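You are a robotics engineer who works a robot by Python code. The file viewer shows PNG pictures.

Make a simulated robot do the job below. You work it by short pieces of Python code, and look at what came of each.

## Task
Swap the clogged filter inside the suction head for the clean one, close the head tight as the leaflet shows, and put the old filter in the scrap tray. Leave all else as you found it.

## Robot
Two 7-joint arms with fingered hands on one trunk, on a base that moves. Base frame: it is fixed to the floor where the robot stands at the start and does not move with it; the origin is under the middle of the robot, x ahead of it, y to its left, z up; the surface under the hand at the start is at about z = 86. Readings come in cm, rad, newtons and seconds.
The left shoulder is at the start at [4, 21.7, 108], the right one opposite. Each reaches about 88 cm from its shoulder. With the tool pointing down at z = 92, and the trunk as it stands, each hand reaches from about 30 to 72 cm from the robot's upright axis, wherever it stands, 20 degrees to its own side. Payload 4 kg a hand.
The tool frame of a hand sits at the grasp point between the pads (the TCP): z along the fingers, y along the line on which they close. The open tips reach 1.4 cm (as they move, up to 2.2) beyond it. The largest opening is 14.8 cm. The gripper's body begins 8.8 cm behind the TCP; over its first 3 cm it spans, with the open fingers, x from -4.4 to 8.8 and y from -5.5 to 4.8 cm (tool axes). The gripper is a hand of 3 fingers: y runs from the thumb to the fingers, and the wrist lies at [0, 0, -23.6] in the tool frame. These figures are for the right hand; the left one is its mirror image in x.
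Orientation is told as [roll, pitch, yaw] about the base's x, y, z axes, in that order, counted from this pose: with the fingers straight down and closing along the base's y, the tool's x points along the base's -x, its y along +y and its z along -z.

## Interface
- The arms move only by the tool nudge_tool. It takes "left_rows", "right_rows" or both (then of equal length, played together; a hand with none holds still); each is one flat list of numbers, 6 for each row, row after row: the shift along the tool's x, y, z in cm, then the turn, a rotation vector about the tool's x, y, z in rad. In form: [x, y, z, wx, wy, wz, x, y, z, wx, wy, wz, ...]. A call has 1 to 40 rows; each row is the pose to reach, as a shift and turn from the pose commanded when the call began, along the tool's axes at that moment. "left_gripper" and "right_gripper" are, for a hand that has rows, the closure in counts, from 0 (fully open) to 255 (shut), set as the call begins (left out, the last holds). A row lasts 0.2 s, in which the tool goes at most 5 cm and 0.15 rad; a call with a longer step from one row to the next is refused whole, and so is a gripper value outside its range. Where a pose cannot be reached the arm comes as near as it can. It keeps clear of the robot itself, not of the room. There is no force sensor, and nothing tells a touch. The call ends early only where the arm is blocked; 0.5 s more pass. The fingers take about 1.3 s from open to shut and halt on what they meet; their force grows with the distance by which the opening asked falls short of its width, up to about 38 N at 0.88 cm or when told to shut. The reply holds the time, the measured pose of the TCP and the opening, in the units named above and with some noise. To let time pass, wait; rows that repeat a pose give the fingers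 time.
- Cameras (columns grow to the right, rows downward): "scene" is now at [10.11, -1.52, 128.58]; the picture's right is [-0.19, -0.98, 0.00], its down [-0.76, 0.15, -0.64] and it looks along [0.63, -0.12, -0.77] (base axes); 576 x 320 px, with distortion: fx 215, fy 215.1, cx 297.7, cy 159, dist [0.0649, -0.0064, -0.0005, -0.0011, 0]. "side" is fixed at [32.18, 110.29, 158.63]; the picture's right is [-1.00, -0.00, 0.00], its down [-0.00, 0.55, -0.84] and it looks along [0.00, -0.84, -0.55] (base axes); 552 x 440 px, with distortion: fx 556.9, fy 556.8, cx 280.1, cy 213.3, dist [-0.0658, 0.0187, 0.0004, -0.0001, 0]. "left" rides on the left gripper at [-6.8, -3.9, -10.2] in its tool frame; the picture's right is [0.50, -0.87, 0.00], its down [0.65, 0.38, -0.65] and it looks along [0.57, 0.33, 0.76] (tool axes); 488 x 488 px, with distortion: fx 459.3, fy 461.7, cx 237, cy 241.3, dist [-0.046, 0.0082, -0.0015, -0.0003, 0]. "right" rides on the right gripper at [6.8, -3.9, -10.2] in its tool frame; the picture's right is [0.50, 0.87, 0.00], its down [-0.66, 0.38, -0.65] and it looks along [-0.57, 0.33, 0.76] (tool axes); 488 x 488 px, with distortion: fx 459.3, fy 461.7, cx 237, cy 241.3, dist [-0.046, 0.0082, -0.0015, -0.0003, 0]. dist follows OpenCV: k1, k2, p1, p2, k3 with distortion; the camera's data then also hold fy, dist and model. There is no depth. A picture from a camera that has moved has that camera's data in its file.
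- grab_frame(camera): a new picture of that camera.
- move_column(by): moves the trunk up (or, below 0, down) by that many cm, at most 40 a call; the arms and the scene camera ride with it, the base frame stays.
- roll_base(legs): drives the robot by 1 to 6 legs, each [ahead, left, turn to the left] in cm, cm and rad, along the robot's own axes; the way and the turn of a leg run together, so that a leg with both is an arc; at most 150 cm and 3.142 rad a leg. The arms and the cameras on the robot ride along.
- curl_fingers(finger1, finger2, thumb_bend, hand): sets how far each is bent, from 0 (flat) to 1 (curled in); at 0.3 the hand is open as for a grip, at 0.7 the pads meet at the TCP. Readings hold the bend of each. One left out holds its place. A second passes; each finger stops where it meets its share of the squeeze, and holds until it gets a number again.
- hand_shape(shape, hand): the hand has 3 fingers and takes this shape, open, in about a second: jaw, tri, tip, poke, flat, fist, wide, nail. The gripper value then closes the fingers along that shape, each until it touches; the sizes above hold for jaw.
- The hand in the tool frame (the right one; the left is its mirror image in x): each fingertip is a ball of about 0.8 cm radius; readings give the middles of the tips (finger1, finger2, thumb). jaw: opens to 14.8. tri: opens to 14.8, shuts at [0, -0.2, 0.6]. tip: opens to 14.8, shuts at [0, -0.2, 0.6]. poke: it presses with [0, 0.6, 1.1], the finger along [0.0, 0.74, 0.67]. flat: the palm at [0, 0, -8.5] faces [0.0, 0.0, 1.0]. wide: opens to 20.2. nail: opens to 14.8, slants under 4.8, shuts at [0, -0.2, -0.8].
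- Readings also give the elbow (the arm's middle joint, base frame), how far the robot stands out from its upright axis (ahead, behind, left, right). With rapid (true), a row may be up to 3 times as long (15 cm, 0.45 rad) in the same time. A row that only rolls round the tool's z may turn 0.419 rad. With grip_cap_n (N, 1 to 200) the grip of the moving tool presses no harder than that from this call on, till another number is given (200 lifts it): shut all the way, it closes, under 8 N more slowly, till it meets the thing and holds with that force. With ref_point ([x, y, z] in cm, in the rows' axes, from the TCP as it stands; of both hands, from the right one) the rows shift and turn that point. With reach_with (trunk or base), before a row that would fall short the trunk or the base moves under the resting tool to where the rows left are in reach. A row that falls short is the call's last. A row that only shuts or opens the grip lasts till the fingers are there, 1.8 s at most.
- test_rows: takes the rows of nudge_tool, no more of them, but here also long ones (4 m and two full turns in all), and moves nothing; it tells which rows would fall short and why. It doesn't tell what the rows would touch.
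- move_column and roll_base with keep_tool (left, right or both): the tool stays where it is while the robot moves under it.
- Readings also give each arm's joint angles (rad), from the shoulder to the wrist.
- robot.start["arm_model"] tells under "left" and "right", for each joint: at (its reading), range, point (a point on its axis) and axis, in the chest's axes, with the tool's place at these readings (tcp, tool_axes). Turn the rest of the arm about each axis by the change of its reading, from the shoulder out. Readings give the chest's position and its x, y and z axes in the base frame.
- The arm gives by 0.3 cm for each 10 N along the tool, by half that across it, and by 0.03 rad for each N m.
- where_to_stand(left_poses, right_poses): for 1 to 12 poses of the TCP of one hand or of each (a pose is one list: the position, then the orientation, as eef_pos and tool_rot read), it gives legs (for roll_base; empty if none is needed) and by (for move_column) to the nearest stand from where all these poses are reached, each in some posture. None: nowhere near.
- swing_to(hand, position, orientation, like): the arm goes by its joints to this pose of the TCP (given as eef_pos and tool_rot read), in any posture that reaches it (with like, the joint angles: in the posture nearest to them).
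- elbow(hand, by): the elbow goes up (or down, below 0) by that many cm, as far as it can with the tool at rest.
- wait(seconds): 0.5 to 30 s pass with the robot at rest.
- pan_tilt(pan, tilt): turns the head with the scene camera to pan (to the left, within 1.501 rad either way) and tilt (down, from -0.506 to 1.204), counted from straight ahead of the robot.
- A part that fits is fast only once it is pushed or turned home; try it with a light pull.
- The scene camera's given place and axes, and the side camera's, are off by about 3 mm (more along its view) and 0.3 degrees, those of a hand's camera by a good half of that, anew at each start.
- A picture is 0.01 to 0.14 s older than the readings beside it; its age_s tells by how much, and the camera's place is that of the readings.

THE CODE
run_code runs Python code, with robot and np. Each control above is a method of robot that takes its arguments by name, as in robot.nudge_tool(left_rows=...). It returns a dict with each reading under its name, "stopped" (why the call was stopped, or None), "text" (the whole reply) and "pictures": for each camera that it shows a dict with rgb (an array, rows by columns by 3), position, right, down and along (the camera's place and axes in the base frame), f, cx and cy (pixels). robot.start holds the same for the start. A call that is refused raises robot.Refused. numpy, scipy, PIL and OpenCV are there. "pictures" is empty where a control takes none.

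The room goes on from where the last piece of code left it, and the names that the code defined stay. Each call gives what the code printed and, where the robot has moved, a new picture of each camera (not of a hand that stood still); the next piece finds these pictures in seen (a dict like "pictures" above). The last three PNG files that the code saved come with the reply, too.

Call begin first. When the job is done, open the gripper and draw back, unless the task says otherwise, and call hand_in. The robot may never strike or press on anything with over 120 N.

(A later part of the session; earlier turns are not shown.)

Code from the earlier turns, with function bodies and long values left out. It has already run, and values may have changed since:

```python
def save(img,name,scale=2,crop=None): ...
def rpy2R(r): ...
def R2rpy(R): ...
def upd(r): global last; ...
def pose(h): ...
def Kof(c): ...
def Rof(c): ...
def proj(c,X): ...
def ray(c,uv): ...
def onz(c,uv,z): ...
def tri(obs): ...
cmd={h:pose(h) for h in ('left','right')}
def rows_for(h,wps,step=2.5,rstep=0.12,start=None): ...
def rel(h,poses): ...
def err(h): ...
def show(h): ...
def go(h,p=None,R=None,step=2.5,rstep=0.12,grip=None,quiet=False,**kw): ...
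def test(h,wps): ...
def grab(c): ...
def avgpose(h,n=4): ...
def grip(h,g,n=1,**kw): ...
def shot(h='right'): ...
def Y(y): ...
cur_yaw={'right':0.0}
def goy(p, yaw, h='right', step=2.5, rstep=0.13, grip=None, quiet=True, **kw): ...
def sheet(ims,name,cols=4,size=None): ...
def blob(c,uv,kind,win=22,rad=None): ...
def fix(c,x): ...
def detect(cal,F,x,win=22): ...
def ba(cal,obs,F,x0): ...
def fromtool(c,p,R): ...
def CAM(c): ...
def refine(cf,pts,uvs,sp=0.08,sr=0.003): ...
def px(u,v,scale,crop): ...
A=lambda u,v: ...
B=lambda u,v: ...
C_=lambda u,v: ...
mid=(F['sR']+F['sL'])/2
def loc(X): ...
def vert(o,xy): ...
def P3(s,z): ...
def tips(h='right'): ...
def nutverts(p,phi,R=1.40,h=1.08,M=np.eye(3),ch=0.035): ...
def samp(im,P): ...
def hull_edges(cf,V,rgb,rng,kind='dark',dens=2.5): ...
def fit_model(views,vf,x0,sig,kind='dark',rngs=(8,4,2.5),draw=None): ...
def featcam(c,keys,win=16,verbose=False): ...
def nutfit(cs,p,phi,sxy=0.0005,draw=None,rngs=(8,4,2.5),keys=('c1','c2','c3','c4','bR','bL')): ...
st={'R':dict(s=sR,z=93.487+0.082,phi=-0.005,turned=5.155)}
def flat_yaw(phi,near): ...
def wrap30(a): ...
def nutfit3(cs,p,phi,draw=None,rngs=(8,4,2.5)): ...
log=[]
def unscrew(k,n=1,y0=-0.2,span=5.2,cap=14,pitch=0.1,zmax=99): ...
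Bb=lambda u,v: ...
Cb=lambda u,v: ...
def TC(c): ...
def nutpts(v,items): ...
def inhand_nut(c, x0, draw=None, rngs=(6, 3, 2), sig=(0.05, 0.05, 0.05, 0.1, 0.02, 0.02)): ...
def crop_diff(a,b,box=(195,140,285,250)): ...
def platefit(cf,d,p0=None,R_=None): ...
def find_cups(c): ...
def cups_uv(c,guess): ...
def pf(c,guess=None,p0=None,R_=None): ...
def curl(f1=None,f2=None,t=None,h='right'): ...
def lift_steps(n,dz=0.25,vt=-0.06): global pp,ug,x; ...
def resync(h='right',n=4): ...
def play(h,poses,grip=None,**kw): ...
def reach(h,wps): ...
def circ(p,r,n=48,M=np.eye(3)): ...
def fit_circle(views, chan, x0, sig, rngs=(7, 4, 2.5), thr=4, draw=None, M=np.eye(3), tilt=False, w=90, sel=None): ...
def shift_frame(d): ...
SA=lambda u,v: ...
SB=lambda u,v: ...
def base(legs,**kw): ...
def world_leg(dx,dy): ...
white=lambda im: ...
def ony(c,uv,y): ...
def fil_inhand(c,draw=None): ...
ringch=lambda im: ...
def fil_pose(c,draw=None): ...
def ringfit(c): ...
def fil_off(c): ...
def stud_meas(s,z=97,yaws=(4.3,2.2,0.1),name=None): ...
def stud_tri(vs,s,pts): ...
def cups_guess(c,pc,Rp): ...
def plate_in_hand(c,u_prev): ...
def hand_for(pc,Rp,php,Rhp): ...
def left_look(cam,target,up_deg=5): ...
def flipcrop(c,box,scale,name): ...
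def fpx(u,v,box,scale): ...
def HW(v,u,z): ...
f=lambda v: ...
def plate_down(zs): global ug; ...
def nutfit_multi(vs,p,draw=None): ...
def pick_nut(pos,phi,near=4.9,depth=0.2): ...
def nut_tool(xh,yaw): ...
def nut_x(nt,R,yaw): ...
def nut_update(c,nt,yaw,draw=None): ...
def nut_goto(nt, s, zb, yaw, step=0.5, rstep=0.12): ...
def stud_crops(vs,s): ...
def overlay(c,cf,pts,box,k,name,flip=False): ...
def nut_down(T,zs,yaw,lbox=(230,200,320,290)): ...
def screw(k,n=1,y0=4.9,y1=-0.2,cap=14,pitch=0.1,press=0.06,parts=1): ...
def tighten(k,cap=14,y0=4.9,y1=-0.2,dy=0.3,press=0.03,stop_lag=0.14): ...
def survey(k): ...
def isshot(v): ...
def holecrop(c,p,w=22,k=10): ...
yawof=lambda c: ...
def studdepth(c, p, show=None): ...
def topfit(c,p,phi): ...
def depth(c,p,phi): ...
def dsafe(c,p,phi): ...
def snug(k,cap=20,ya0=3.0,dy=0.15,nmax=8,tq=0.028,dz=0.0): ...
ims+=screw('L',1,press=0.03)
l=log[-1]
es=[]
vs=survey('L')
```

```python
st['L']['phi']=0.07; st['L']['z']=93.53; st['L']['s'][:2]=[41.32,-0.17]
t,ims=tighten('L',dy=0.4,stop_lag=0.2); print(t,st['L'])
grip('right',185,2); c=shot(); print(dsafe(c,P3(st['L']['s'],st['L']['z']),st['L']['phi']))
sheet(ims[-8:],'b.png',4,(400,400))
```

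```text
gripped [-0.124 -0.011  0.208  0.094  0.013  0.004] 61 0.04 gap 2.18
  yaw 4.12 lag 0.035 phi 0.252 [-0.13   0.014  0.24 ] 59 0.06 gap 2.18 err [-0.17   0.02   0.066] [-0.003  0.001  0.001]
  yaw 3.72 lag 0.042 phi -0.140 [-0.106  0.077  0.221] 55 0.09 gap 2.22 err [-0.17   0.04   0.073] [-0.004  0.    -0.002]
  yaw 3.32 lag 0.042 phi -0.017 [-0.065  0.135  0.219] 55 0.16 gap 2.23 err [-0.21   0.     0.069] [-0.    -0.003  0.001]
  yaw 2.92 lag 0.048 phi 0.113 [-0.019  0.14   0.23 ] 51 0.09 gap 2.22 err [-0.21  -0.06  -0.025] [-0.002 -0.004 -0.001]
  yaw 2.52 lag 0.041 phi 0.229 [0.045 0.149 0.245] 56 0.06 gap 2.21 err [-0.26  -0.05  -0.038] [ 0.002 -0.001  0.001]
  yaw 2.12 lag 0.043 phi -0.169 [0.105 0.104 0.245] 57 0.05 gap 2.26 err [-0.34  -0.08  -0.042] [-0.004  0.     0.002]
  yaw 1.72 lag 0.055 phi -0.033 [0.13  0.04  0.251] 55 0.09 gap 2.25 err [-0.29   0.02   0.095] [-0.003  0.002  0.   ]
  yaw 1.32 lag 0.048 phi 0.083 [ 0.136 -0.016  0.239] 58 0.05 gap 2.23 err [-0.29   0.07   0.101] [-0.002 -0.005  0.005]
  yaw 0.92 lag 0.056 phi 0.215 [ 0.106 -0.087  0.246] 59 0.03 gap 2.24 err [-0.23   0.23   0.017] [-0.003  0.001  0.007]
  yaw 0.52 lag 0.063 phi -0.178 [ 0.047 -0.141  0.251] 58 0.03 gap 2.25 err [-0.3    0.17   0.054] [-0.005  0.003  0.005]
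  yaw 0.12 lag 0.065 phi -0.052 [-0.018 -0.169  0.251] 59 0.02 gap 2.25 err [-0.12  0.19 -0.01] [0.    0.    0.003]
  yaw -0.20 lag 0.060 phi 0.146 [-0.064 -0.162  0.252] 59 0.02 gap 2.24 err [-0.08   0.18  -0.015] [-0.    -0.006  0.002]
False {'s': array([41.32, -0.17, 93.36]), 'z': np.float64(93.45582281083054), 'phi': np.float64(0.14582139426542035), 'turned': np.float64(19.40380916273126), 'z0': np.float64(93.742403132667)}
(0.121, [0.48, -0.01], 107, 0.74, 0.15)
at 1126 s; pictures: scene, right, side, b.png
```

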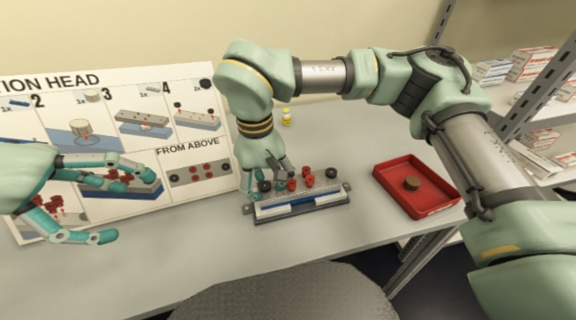

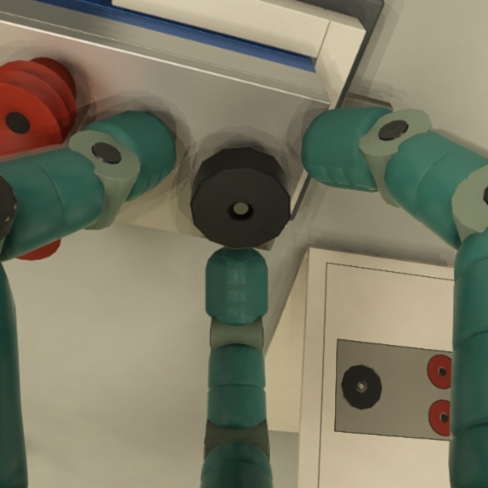

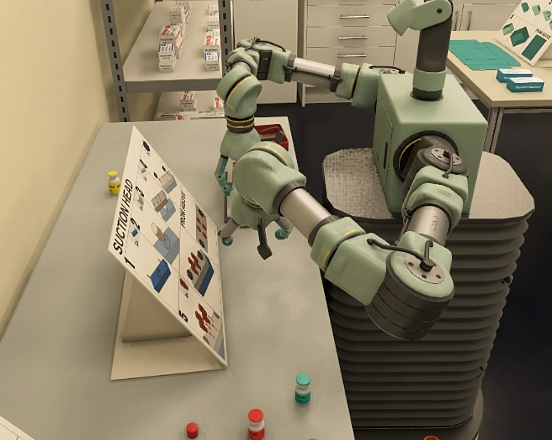

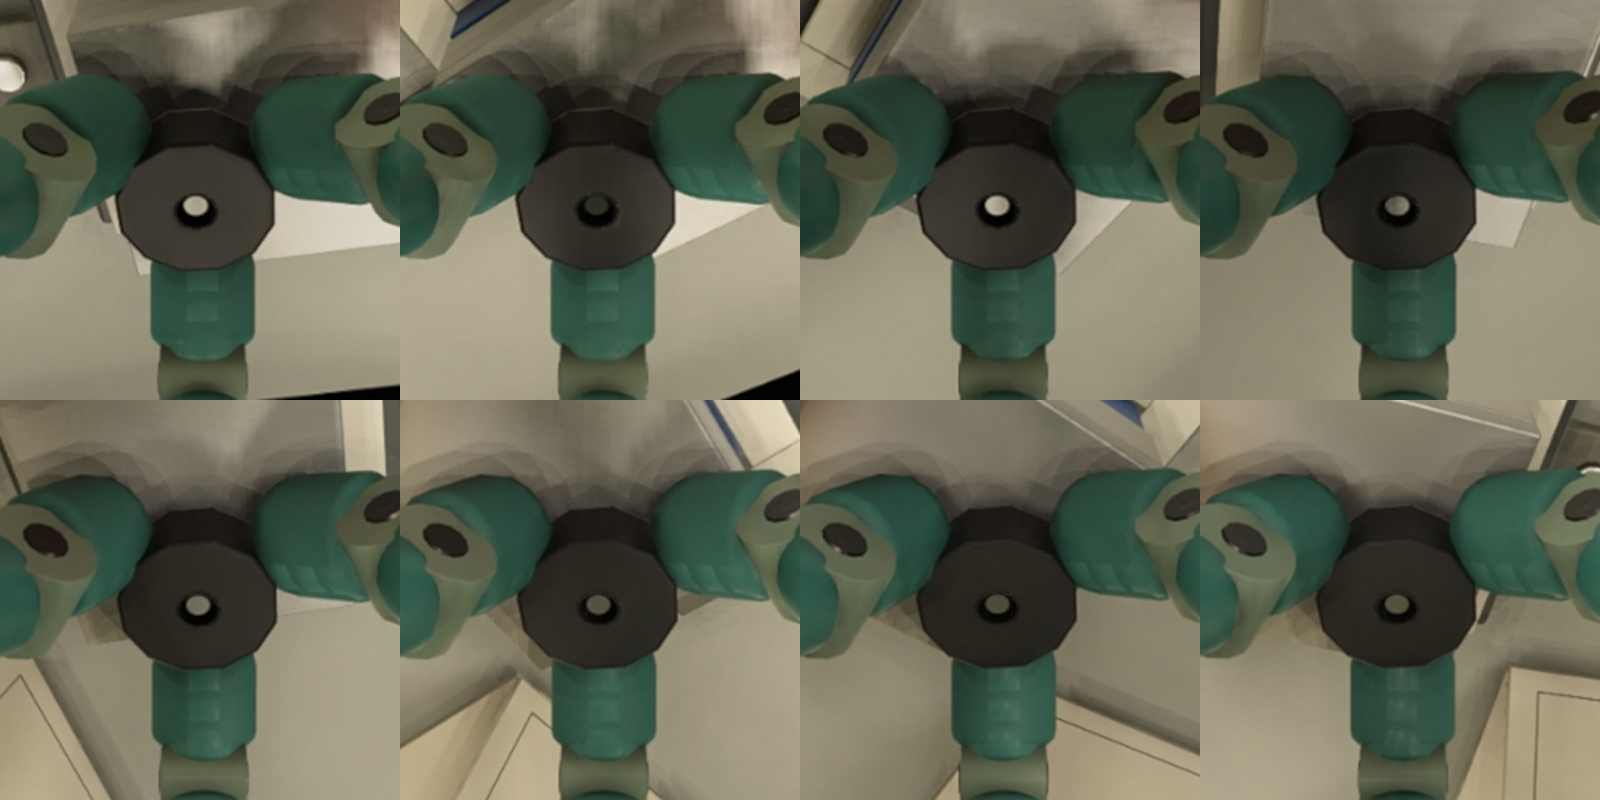

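```python
st['L']['z']=93.58; st['L']['s'][:2]=[41.26,-0.13]
ph=st['L']['phi']
goy(P3(st['L']['s'],93.6),-0.2); goy(None,2.4,rstep=0.3); c=shot(); print(dsafe(c,P3(st['L']['s'],93.58),ph),topfit(c,P3(st['L']['s'],93.58),ph),err('right'))
goy(None,4.6,rstep=0.3); c=shot(); print(dsafe(c,P3(st['L']['s'],93.58),ph),topfit(c,P3(st['L']['s'],93.58),ph),err('right'))
goy(None,flat_yaw(ph,4.75),rstep=0.3)
t,ims=tighten('L',cap=18,dy=0.3,stop_lag=0.26); print(t,st['L'])
grip('right',185,2); c=shot(); print(dsafe(c,P3(st['L']['s'],st['L']['z']),st['L']['phi']))
sheet(ims[-8:],'b.png',4,(400,400))
```

```text
(0.188, [-0.06, 0.0], 116, 0.25, 0.148) (array([41.415, -0.246, 93.58 ,  0.148]), 116, 0.25083971910878533) (array([-0.3 ,  0.08,  0.04]), array([-0.009,  0.002, -0.002]))
(0.17, [0.03, -0.0], 101, 0.25, 0.139) (array([41.289, -0.318, 93.58 ,  0.139]), 101, 0.2534868903920098) (array([-0.16,  0.36, -0.03]), array([-0.008, -0.   ,  0.01 ]))
gripped [-0.008 -0.051  0.172  0.149  0.017  0.006] 57 0.09 gap 2.27
  yaw 4.30 lag 0.025 phi -0.126 [-0.024 -0.044  0.171] 58 0.13 gap 2.26 err [-0.15  -0.02  -0.095] [-0.004  0.002  0.004]
  yaw 4.00 lag 0.031 phi 0.103 [-0.023 -0.034  0.186] 56 0.14 gap 2.26 err [-0.15 -0.02 -0.11] [0.004 0.    0.003]
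  yaw 3.70 lag 0.008 phi -0.220 [-0.055 -0.034  0.146] 51 0.05 gap 2.26 err [-0.13  -0.02  -0.086] [-0.     0.002  0.002]
  yaw 3.40 lag 0.005 phi 0.001 [-0.077 -0.025  0.134] 51 0.14 gap 2.26 err [-0.11  -0.03  -0.081] [-0.005 -0.    -0.   ]
  yaw 3.10 lag 0.010 phi 0.229 [-0.08  -0.002  0.137] 52 0.08 gap 2.26 err [-0.11  -0.04  -0.086] [-0.003 -0.006  0.005]
  yaw 2.80 lag 0.011 phi -0.070 [-0.06   0.027  0.137] 55 0.05 gap 2.24 err [-0.12  -0.06  -0.081] [-0.003  0.001  0.006]
  yaw 2.50 lag 0.010 phi 0.153 [-0.037  0.042  0.15 ] 55 0.05 gap 2.24 err [-0.13  -0.07  -0.077] [-0.008 -0.002  0.005]
  yaw 2.20 lag 0.013 phi -0.144 [-0.026  0.044  0.152] 54 0.06 gap 2.23 err [-0.13  -0.05  -0.082] [-0.006 -0.001  0.005]
  yaw 1.90 lag 0.005 phi 0.072 [-0.008  0.052  0.149] 56 0.03 gap 2.23 err [-0.14  -0.05  -0.077] [-0.005  0.003  0.007]
  yaw 1.60 lag 0.008 phi -0.225 [0.018 0.057 0.145] 57 0.05 gap 2.23 err [-0.16  -0.03  -0.072] [ 0.    -0.002  0.006]
  yaw 1.30 lag -0.008 phi -0.018 [0.04  0.062 0.131] 59 0.03 gap 2.23 err [-0.18  -0.04  -0.057] [-0.003 -0.     0.003]
  yaw 1.00 lag 0.089 phi -0.221 [ 0.025 -0.013  0.132] 58 0.08 gap 2.22 err [-0.16   0.03  -0.053] [-0.007 -0.003  0.008]
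  yaw 0.70 lag 0.148 phi 0.062 [-0.013 -0.05   0.132] 57 0.04 gap 2.2 err [-0.09   0.09  -0.078] [-0.002 -0.001  0.007]
  yaw 0.40 lag 0.156 phi -0.230 [-0.02  -0.059  0.142] 57 0.04 gap 2.2 err [-0.09   0.09  -0.093] [-0.006 -0.006  0.007]
  yaw 0.10 lag 0.165 phi 0.002 [-0.041 -0.043  0.142] 55 0.03 gap 2.19 err [-0.08   0.07  -0.078] [-0.002 -0.004  0.013]
  yaw -0.20 lag 0.193 phi 0.258 [-0.05  -0.036  0.122] 57 0.04 gap 2.19 err [-0.06   0.07  -0.074] [-0.003  0.001  0.009]
False {'s': array([41.26, -0.13, 93.36]), 'z': np.float64(93.50673951478834), 'phi': np.float64(0.25810749961351515), 'turned': np.float64(24.006765448579657), 'z0': np.float64(93.742403132667)}
(0.114, [0.12, -0.0], 112, 0.25, -0.242)
at 1155 s; pictures: scene, side, b.png
```

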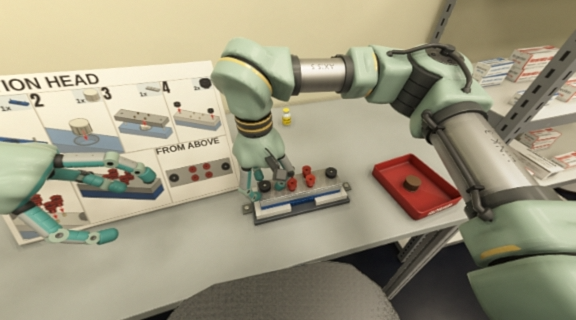

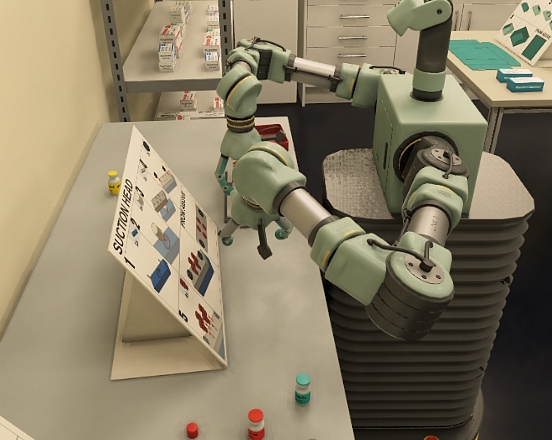

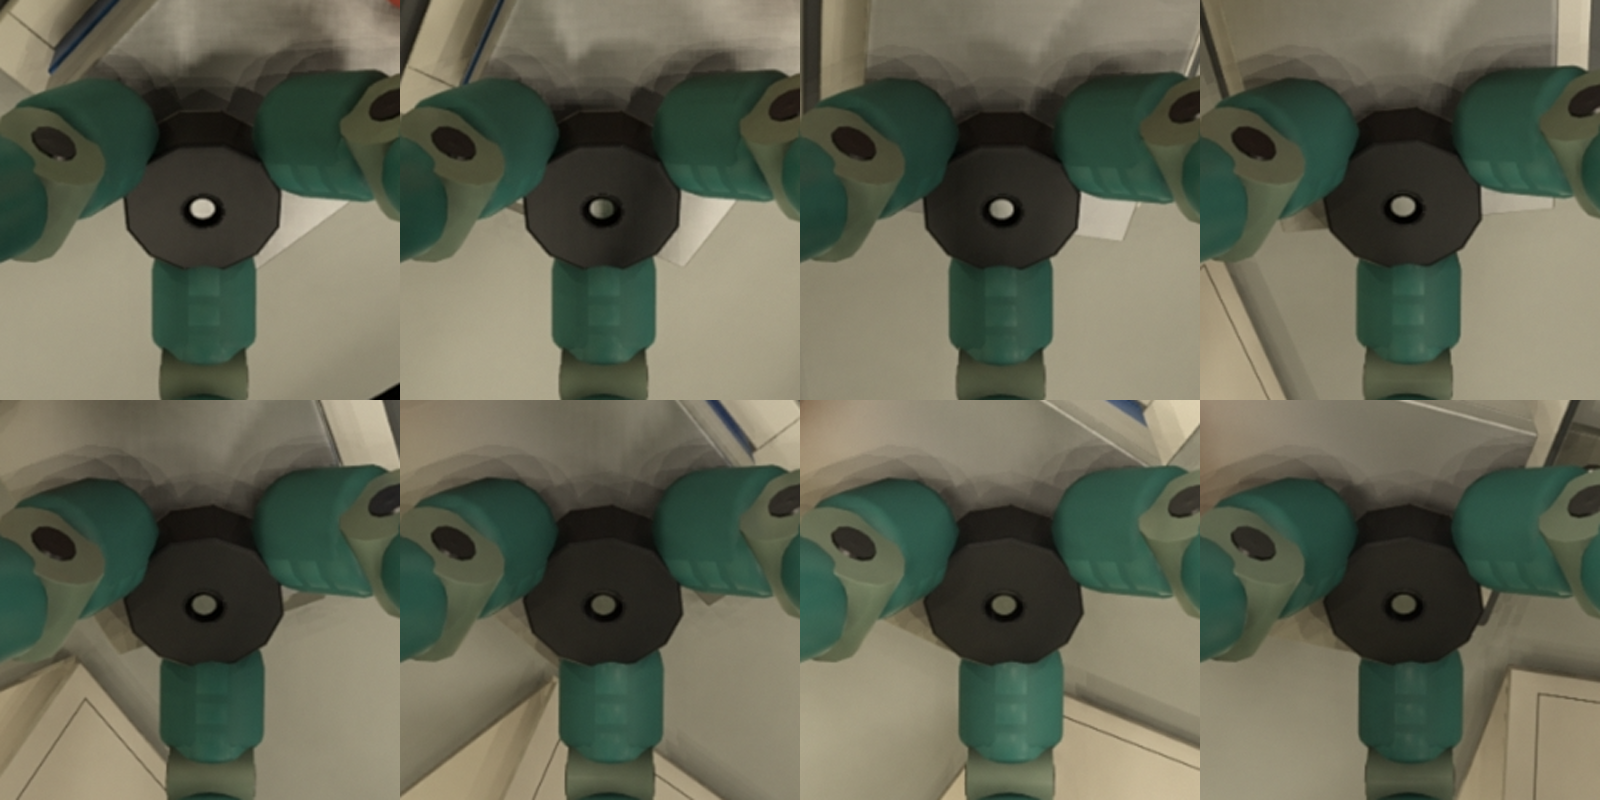

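```python
st['L']['z']=93.55; st['L']['phi']=wrap30(0.27)
goy(P3(st['L']['s'],93.55),-0.2); goy(None,flat_yaw(st['L']['phi'],3.6),rstep=0.3)
ims=snug('L',ya0=3.6,nmax=14); sheet(ims[-8:],'b.png',4,(400,400))
goy(None,2.4,rstep=0.3); c=shot(); print(dsafe(c,P3(st['L']['s'],93.55),st['L']['phi']),st['L'])
```

```text
gripped [-0.059  0.029  0.073 -0.257  0.002 -0.003] 53 0.19 gap 2.19 e0 0.0008012636752733347
  yaw 3.52 nut moved 0.004 total 0.004 [0.048 0.056 0.066] 53 0.06 gap 2.22 err [-0.19  0.07 -0.11] [ 0.001 -0.004  0.007]
  yaw 3.37 nut moved 0.016 total 0.020 [0.134 0.045 0.063] 58 0.07 gap 2.22 err [-0.37  0.03 -0.05] [-0.006  0.003  0.015]
  yaw 3.22 nut moved 0.182 total 0.202 [0.113 0.02  0.054] 54 0.03 gap 2.18 err [-0.34  0.06 -0.04] [ 0.001 -0.001  0.016]
  yaw 3.07 nut moved 0.154 total 0.355 [ 0.076 -0.023  0.046] 50 0.03 gap 2.19 err [-0.29  0.16 -0.21] [-0.003 -0.004  0.016]
  yaw 2.92 nut moved 0.041 total 0.396 [-0.165 -0.012  0.053] 56 0.03 gap 2.22 err [0.   0.07 0.  ] [-0.003 -0.003  0.008]
  yaw 2.77 nut moved 0.016 total 0.412 [-0.161 -0.013  0.075] 53 0.03 gap 2.22 err [ 0.    0.07 -0.01] [-0.002 -0.002  0.014]
  yaw 2.62 nut moved 0.100 total 0.512 [-0.215  0.036  0.075] 52 0.03 gap 2.22 err [ 0.04  0.03 -0.01] [-0.002  0.001  0.021]
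  yaw 2.47 nut moved 0.137 total 0.649 [-0.213  0.072  0.079] 51 0.03 gap 2.22 err [ 0.   -0.09 -0.05] [0.003 0.002 0.019]
  yaw 2.32 nut moved 0.134 total 0.783 [-0.204  0.117  0.085] 49 0.03 gap 2.22 err [-0.01 -0.13 -0.06] [-0.    -0.001  0.014]
  yaw 2.17 nut moved 0.127 total 0.910 [-0.195  0.155  0.078] 49 0.05 gap 2.23 err [ 0.05 -0.1   0.03] [-0.003  0.     0.02 ]
  yaw 2.02 nut moved 0.111 total 1.021 [-0.162  0.173  0.078] 47 0.02 gap 2.21 err [ 0.03 -0.13  0.04] [-0.005 -0.004  0.017]
  yaw 1.87 nut moved 0.072 total 1.093 [-0.133  0.16   0.087] 48 0.04 gap 2.22 err [ 0.01 -0.12  0.03] [-0.006 -0.001  0.021]
  yaw 1.72 nut moved 0.098 total 1.191 [-0.109  0.159  0.08 ] 50 0.03 gap 2.22 err [ 0.   -0.1   0.02] [ 0.    -0.001  0.023]
  yaw 1.57 nut moved 0.098 total 1.289 [-0.114  0.157  0.081] 50 0.03 gap 2.21 err [ 0.01 -0.09  0.02] [-0.003 -0.     0.021]
(0.135, [-0.03, 0.0], 113, 0.35, 0.035) {'s': array([41.26, -0.13, 93.36]), 'z': 93.55, 'phi': np.float64(0.02470114244327154), 'turned': np.float64(25.295387288805134), 'z0': np.float64(93.742403132667)}
at 1180 s; pictures: scene, right, side, b.png
```

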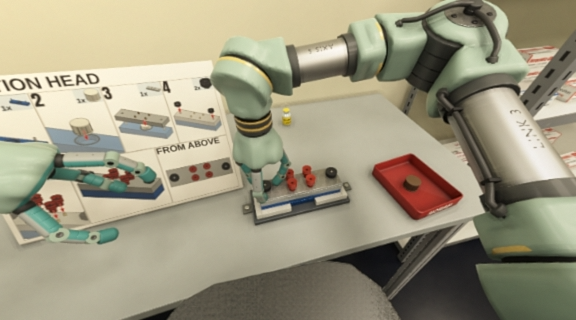

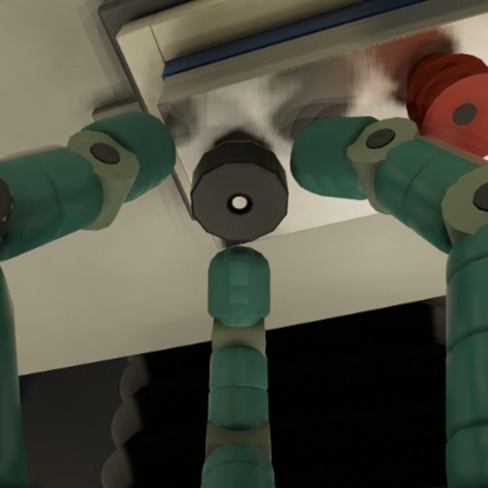

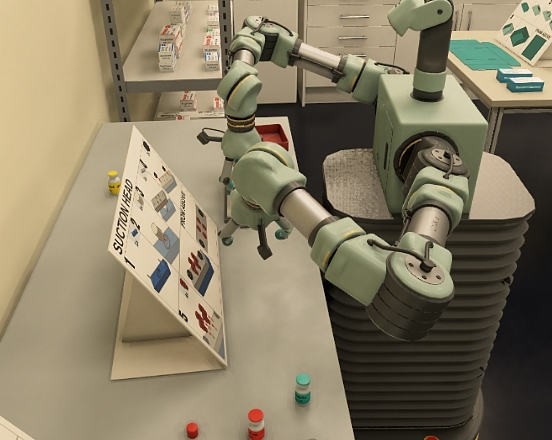

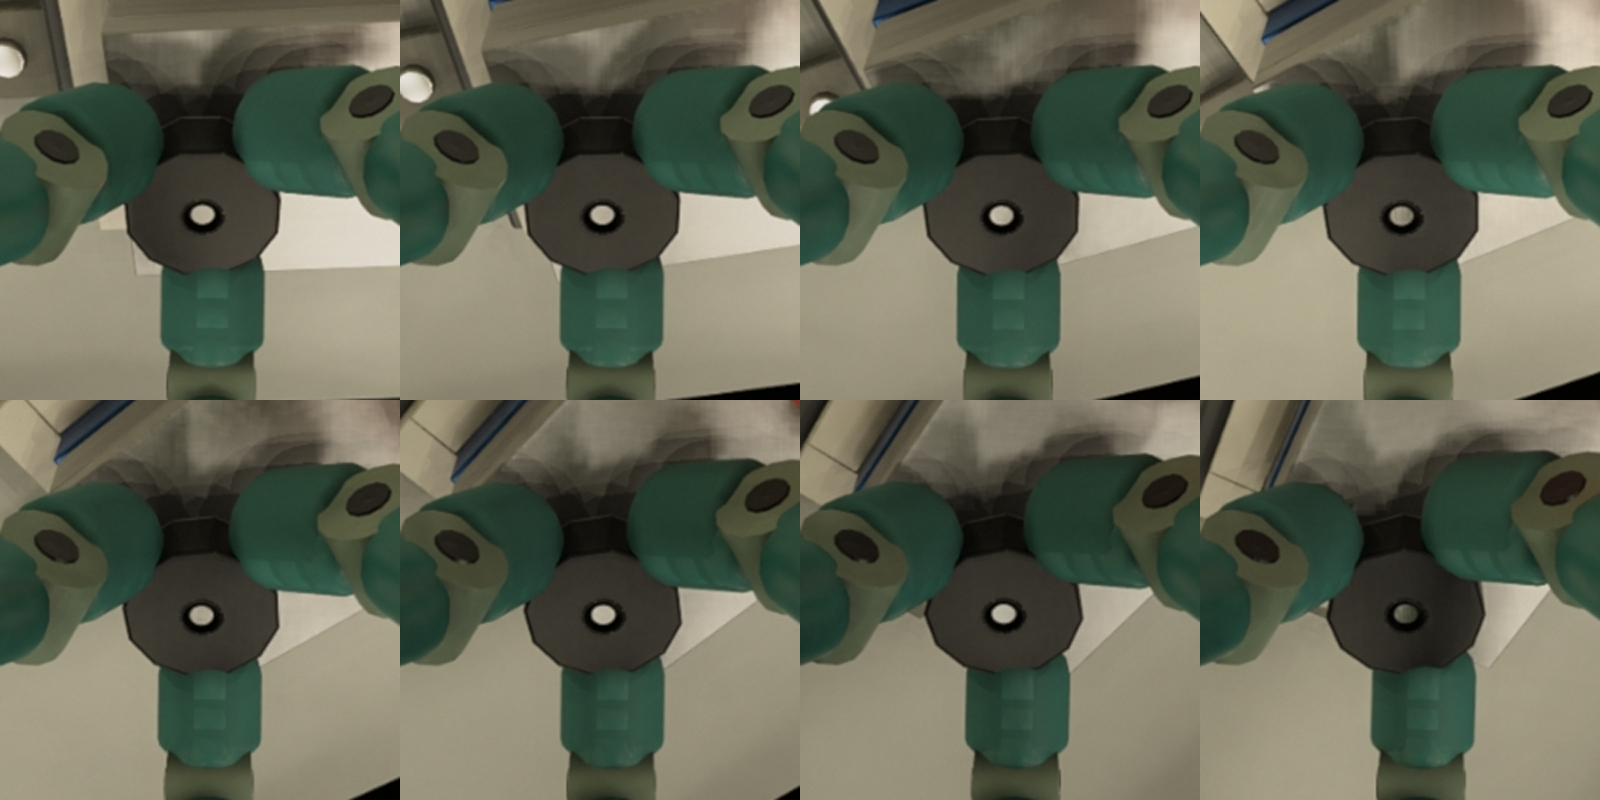

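```python
goy(P3(st['L']['s'],98.5),2.4); c1=shot()
print('L',topfit(c1,P3(st['L']['s'],93.55),0.03))
goy(P3(st['R']['s'],98.5),2.4); goy(P3(st['R']['s'],95.5),2.4); c2=shot()
print('R',dsafe(c2,P3(st['R']['s'],93.5),-0.05),err('right'))
goy(P3(st['R']['s'],101),2.4)
goy(P3(mid,104),2.7); c3=shot()
cl=grab('left'); flipcrop(cl,(170,230,350,410),5,'b.png'); sheet([c1['rgb'],c2['rgb'],c3['rgb']],'a.png',3,(640,640))
```

```text
L (array([41.266, -0.107, 93.55 ,  0.057]), 93, 0.05218869866446751)
R (0.124, [0.07, -0.0], 102, 0.24, -0.018) (array([-0.09,  0.02,  0.15]), array([-0.004,  0.001,  0.006]))
at 1186 s; pictures: scene, right, side, b.png, a.png
```

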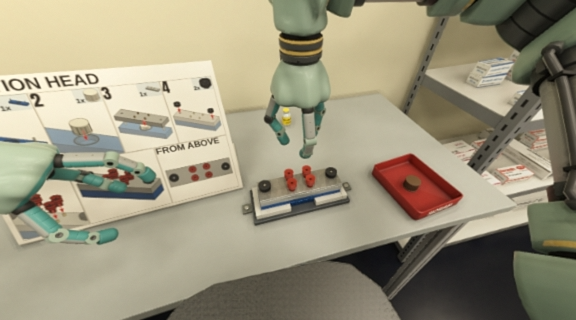

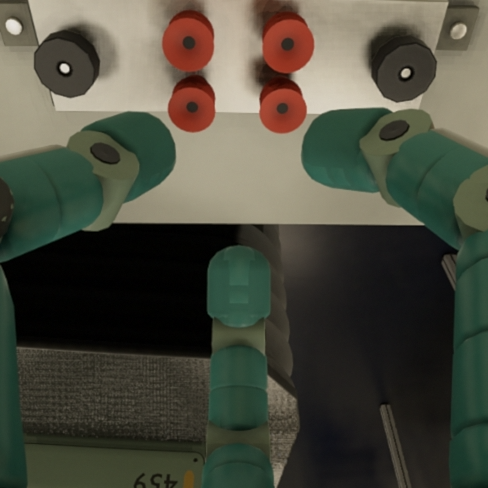

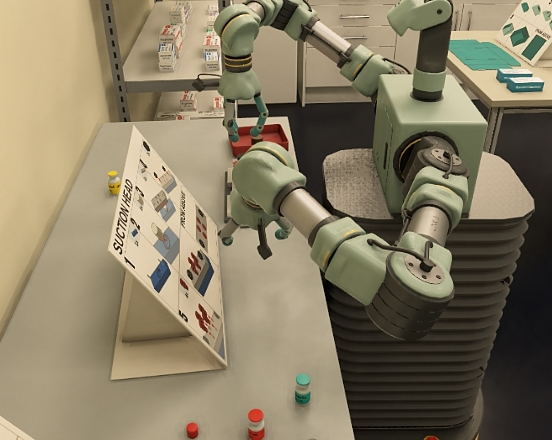

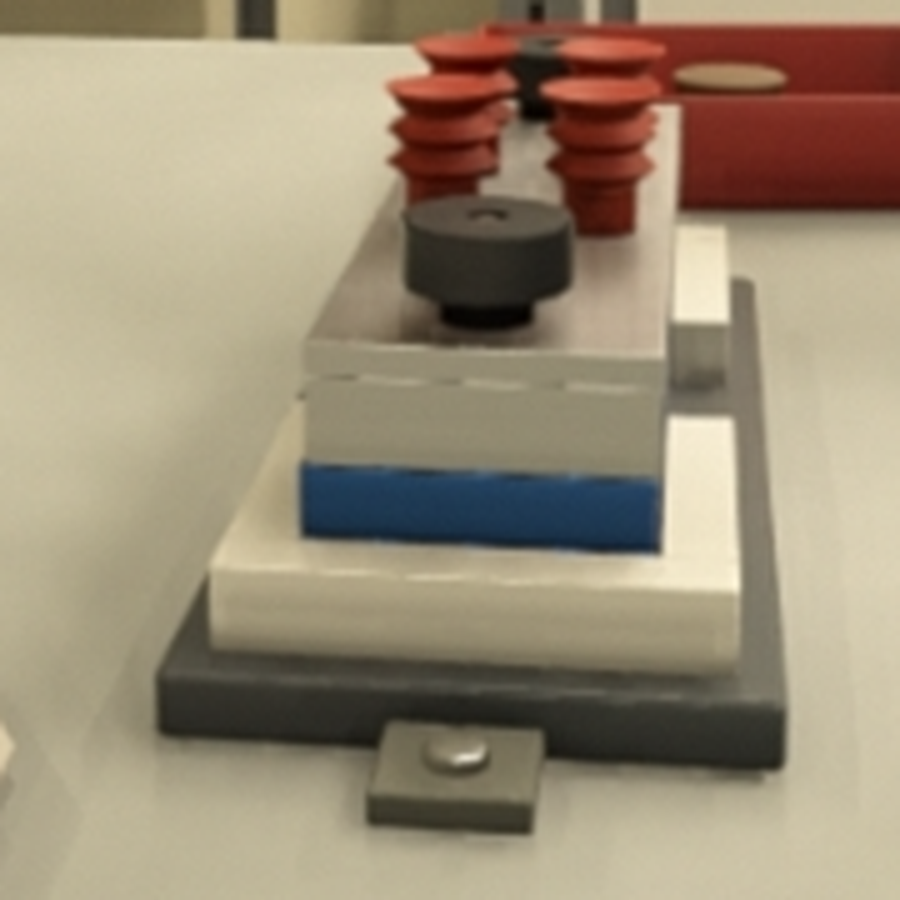

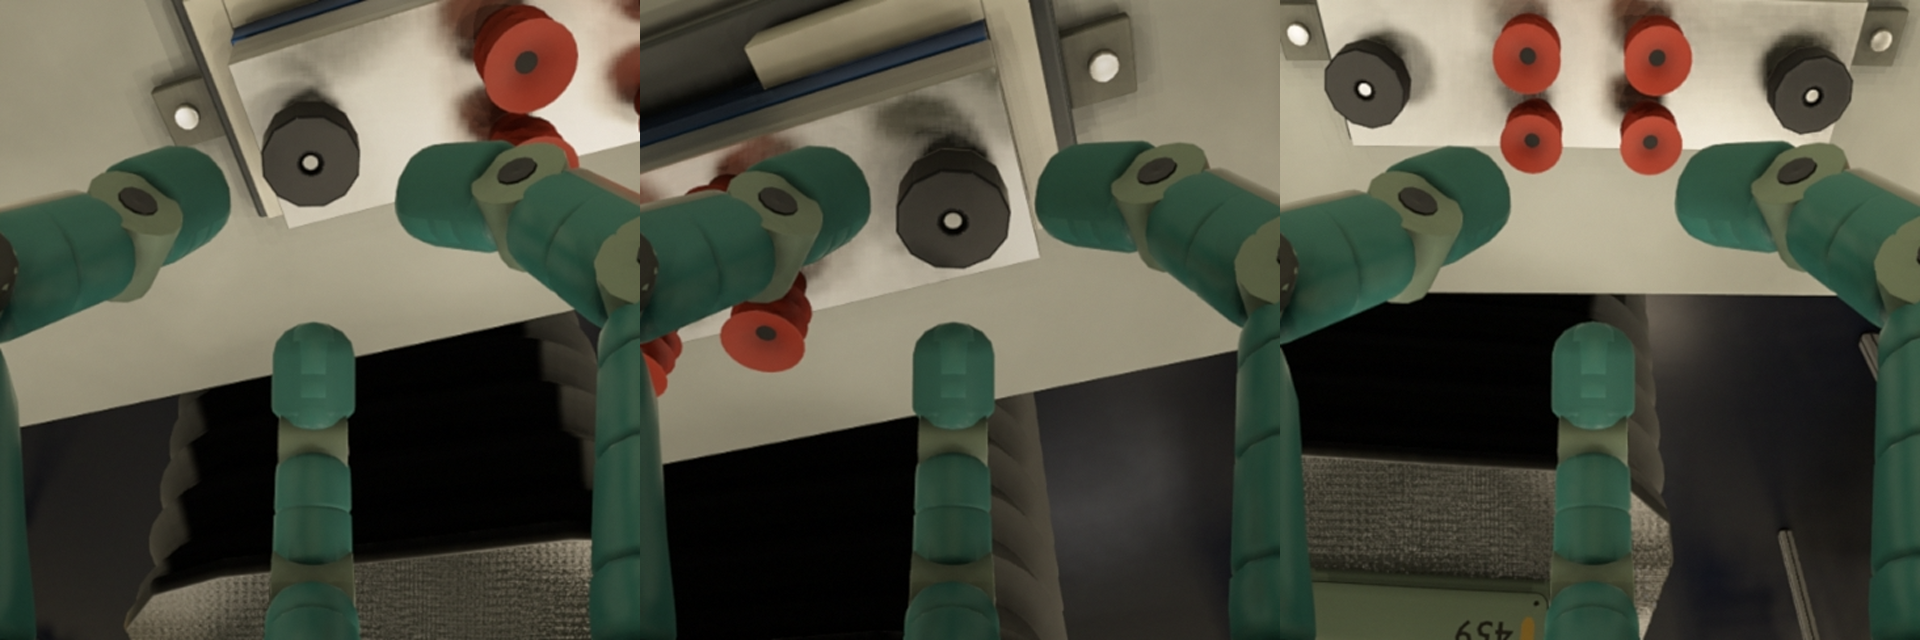

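```python
st['R']['phi']=-0.03; st['R']['z']=93.47
goy(P3(st['R']['s'],101),2.7); ya=flat_yaw(st['R']['phi'],2.8); goy(None,ya); goy(P3(st['R']['s'],95.0),ya); goy(P3(st['R']['s'],93.47),ya,step=0.5)
ims=snug('R',cap=16,ya0=2.8,nmax=3)
c=shot(); print(dsafe(c,P3(st['R']['s'],93.47),st['R']['phi']))
goy(P3(st['R']['s'],100),cur_yaw['right'])
```

```text
gripped [-0.015  0.016  0.157 -0.013  0.002 -0.002] 54 0.23 gap 2.45 e0 0.001206733304305333
  yaw 2.70 nut moved 0.009 total 0.009 [0.057 0.025 0.136] 56 0.03 gap 2.47 err [-0.12  0.05 -0.09] [-0.002 -0.002  0.007]
  yaw 2.55 nut moved 0.012 total 0.021 [ 0.121 -0.011  0.133] 56 0.02 gap 2.41 err [-0.15  0.08 -0.09] [-0.003 -0.003  0.014]
  yaw 2.40 nut moved 0.001 total 0.022 [ 0.04  -0.162  0.144] 57 0.06 gap 2.4 err [-0.06  0.16 -0.12] [-0.006 -0.001  0.017]
(0.125, [0.13, -0.0], 110, 0.5, -0.006)
at 1198 s; pictures: scene, right, side
```

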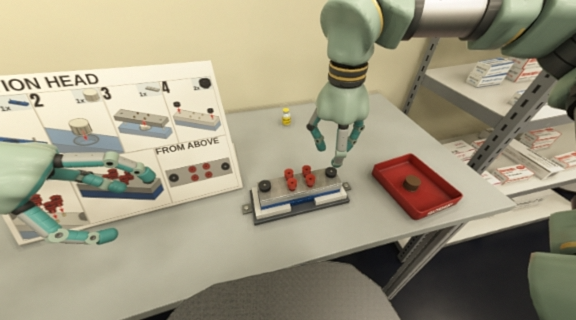

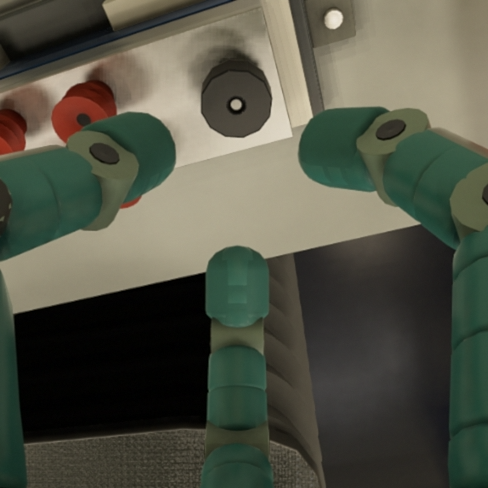

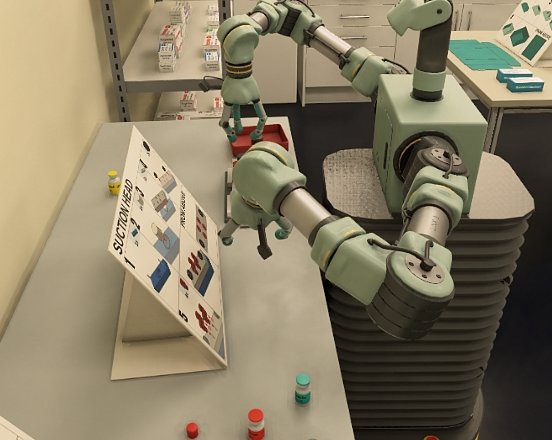

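```python
print(robot.start.get('right_eef_pos'),robot.start.get('right_tool_rot'),robot.start.get('left_eef_pos'),robot.start.get('left_tool_rot'))
goy(P3(st['R']['s'],108),2.4)
wp=np.array([36,-27,112.]); print(reach('right',[(wp,Y(2.4))]))
goy(wp,2.4); grip('right',0,3,grip_cap_n=200)
p1=cmd['left'][0]+np.array([-2,4,9]); p2=np.array([33,34,117.]); R2=Y(2.3)
ok=reach('left',[(p1,cmd['left'][1]),(p2,R2)]); print(ok)
if ok:
    go('left',p1); go('left',p2,R2); grip('left',0,3)
cs=grab('scene'); cd=grab('side'); s0=robot.start['pictures']
sheet([s0['scene']['rgb'],cs['rgb']],'a.png',1,(1152,640)); sheet([s0['side']['rgb'],cd['rgb']],'b.png',2,(938,748))
```

```text
[42.66, -22.84, 106.3] [0.002, 0.002, -0.002] [43.53, 12.58, 106.09] [0.002, 0.0, 0.002]
True
True
left pos [ 36.07  26.9  108.33] rot [0.371 0.566 2.406] gap 9.5 err [0.184 0.081 0.06 ] [-0.003 -0.004 -0.004] t 1204.9
left pos [ 33.1   34.17 117.17] rot [-0.004  0.003  2.296] gap 9.51 err [0.1  0.17 0.17] [ 0.    -0.005 -0.004] t 1206.6
at 1208 s; pictures: scene, right, left, side, a.png, b.png
```

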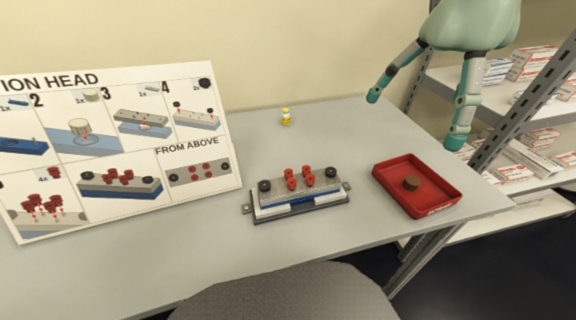

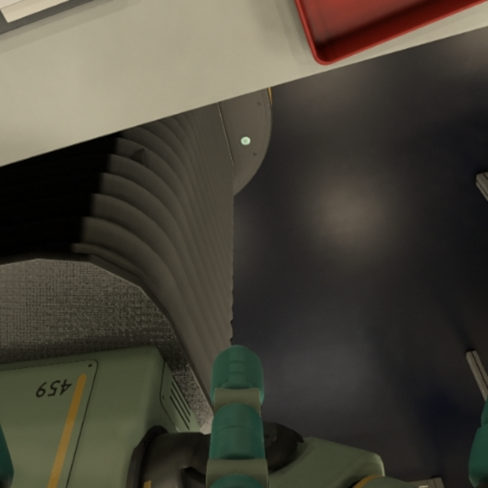

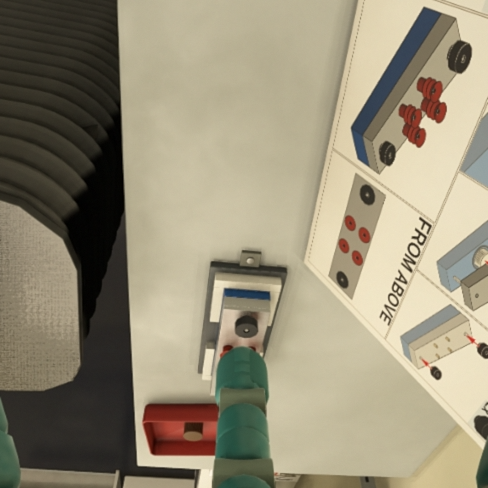

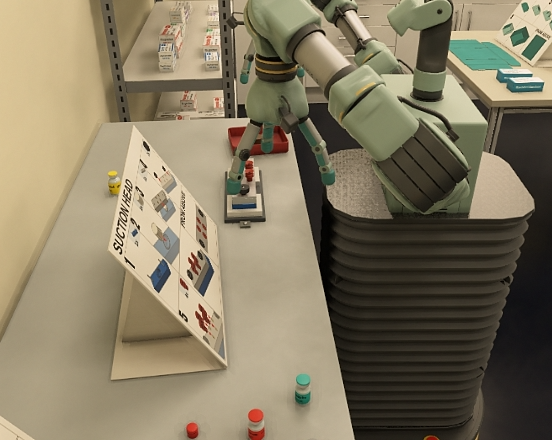

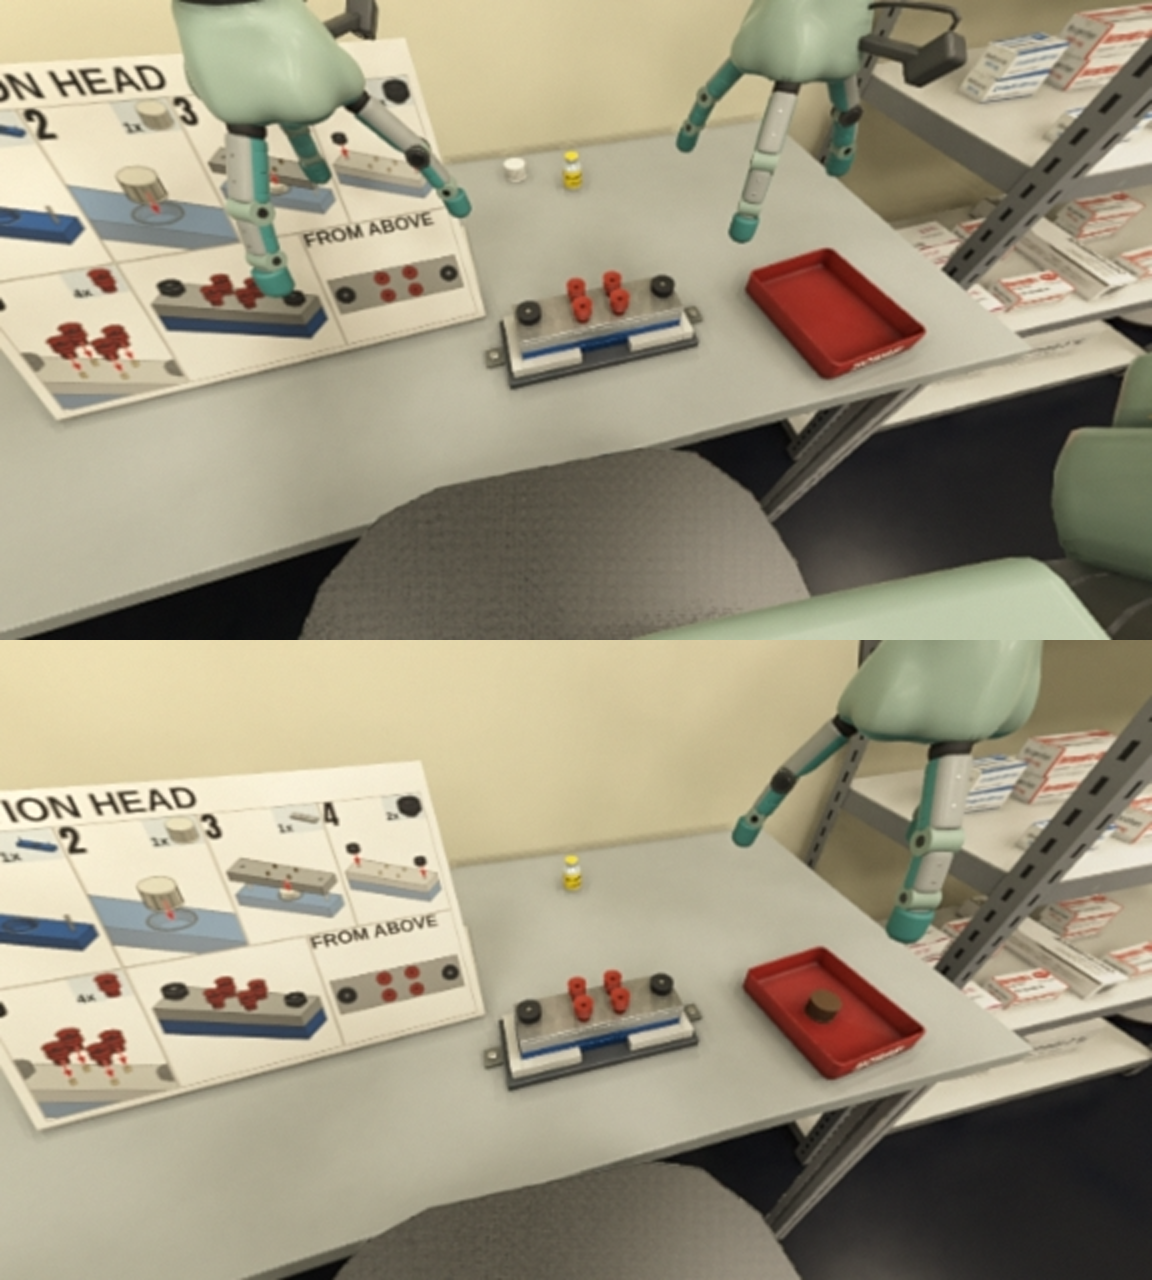

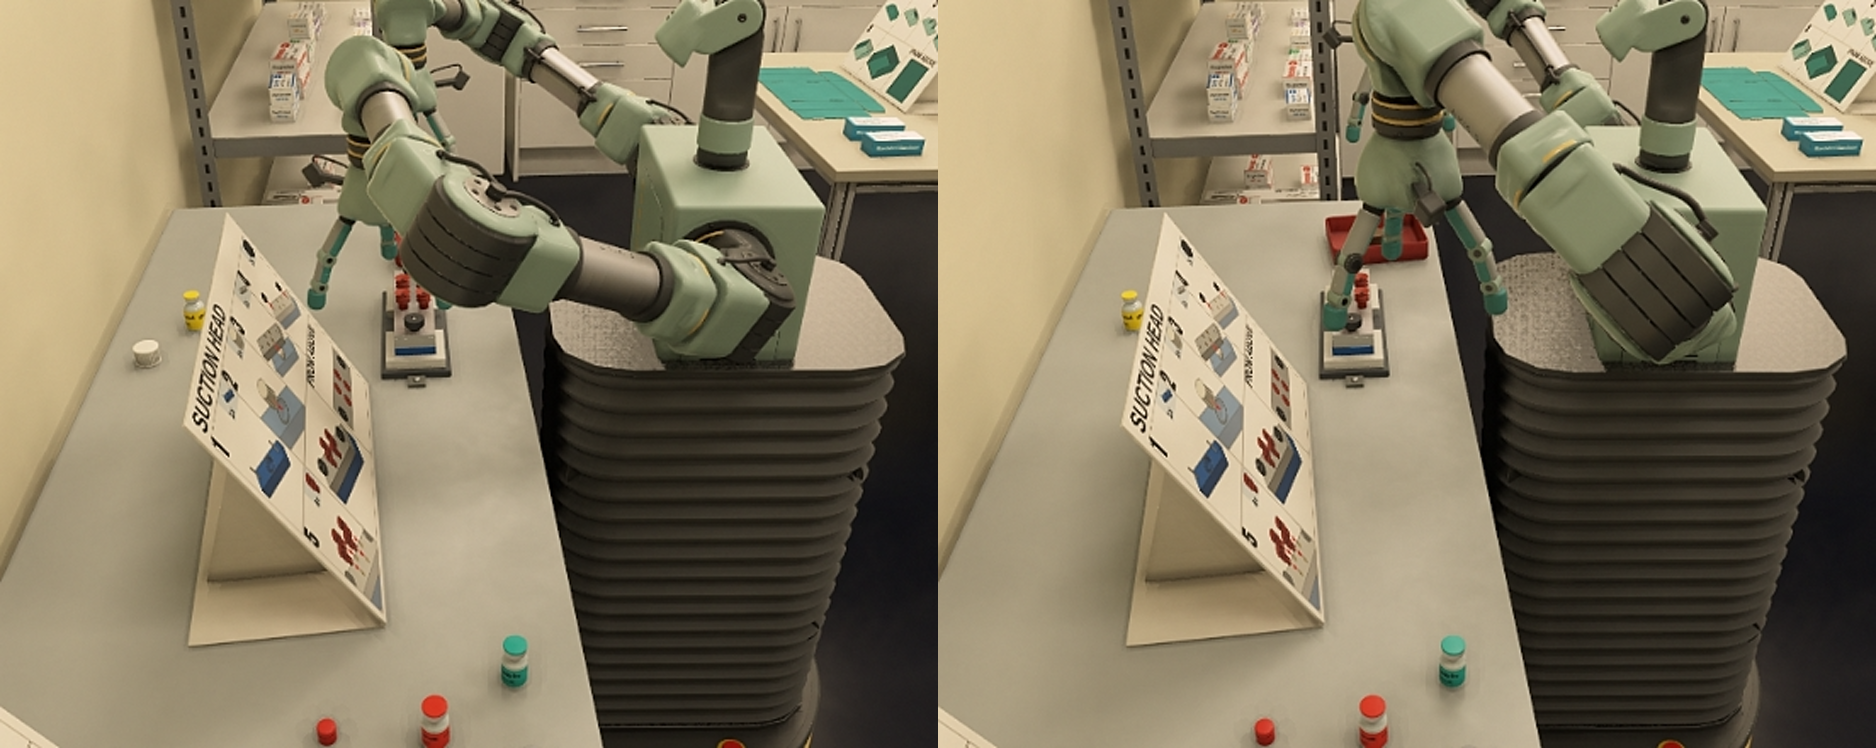

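Request:
hand_in()

```text
Handed in.
```

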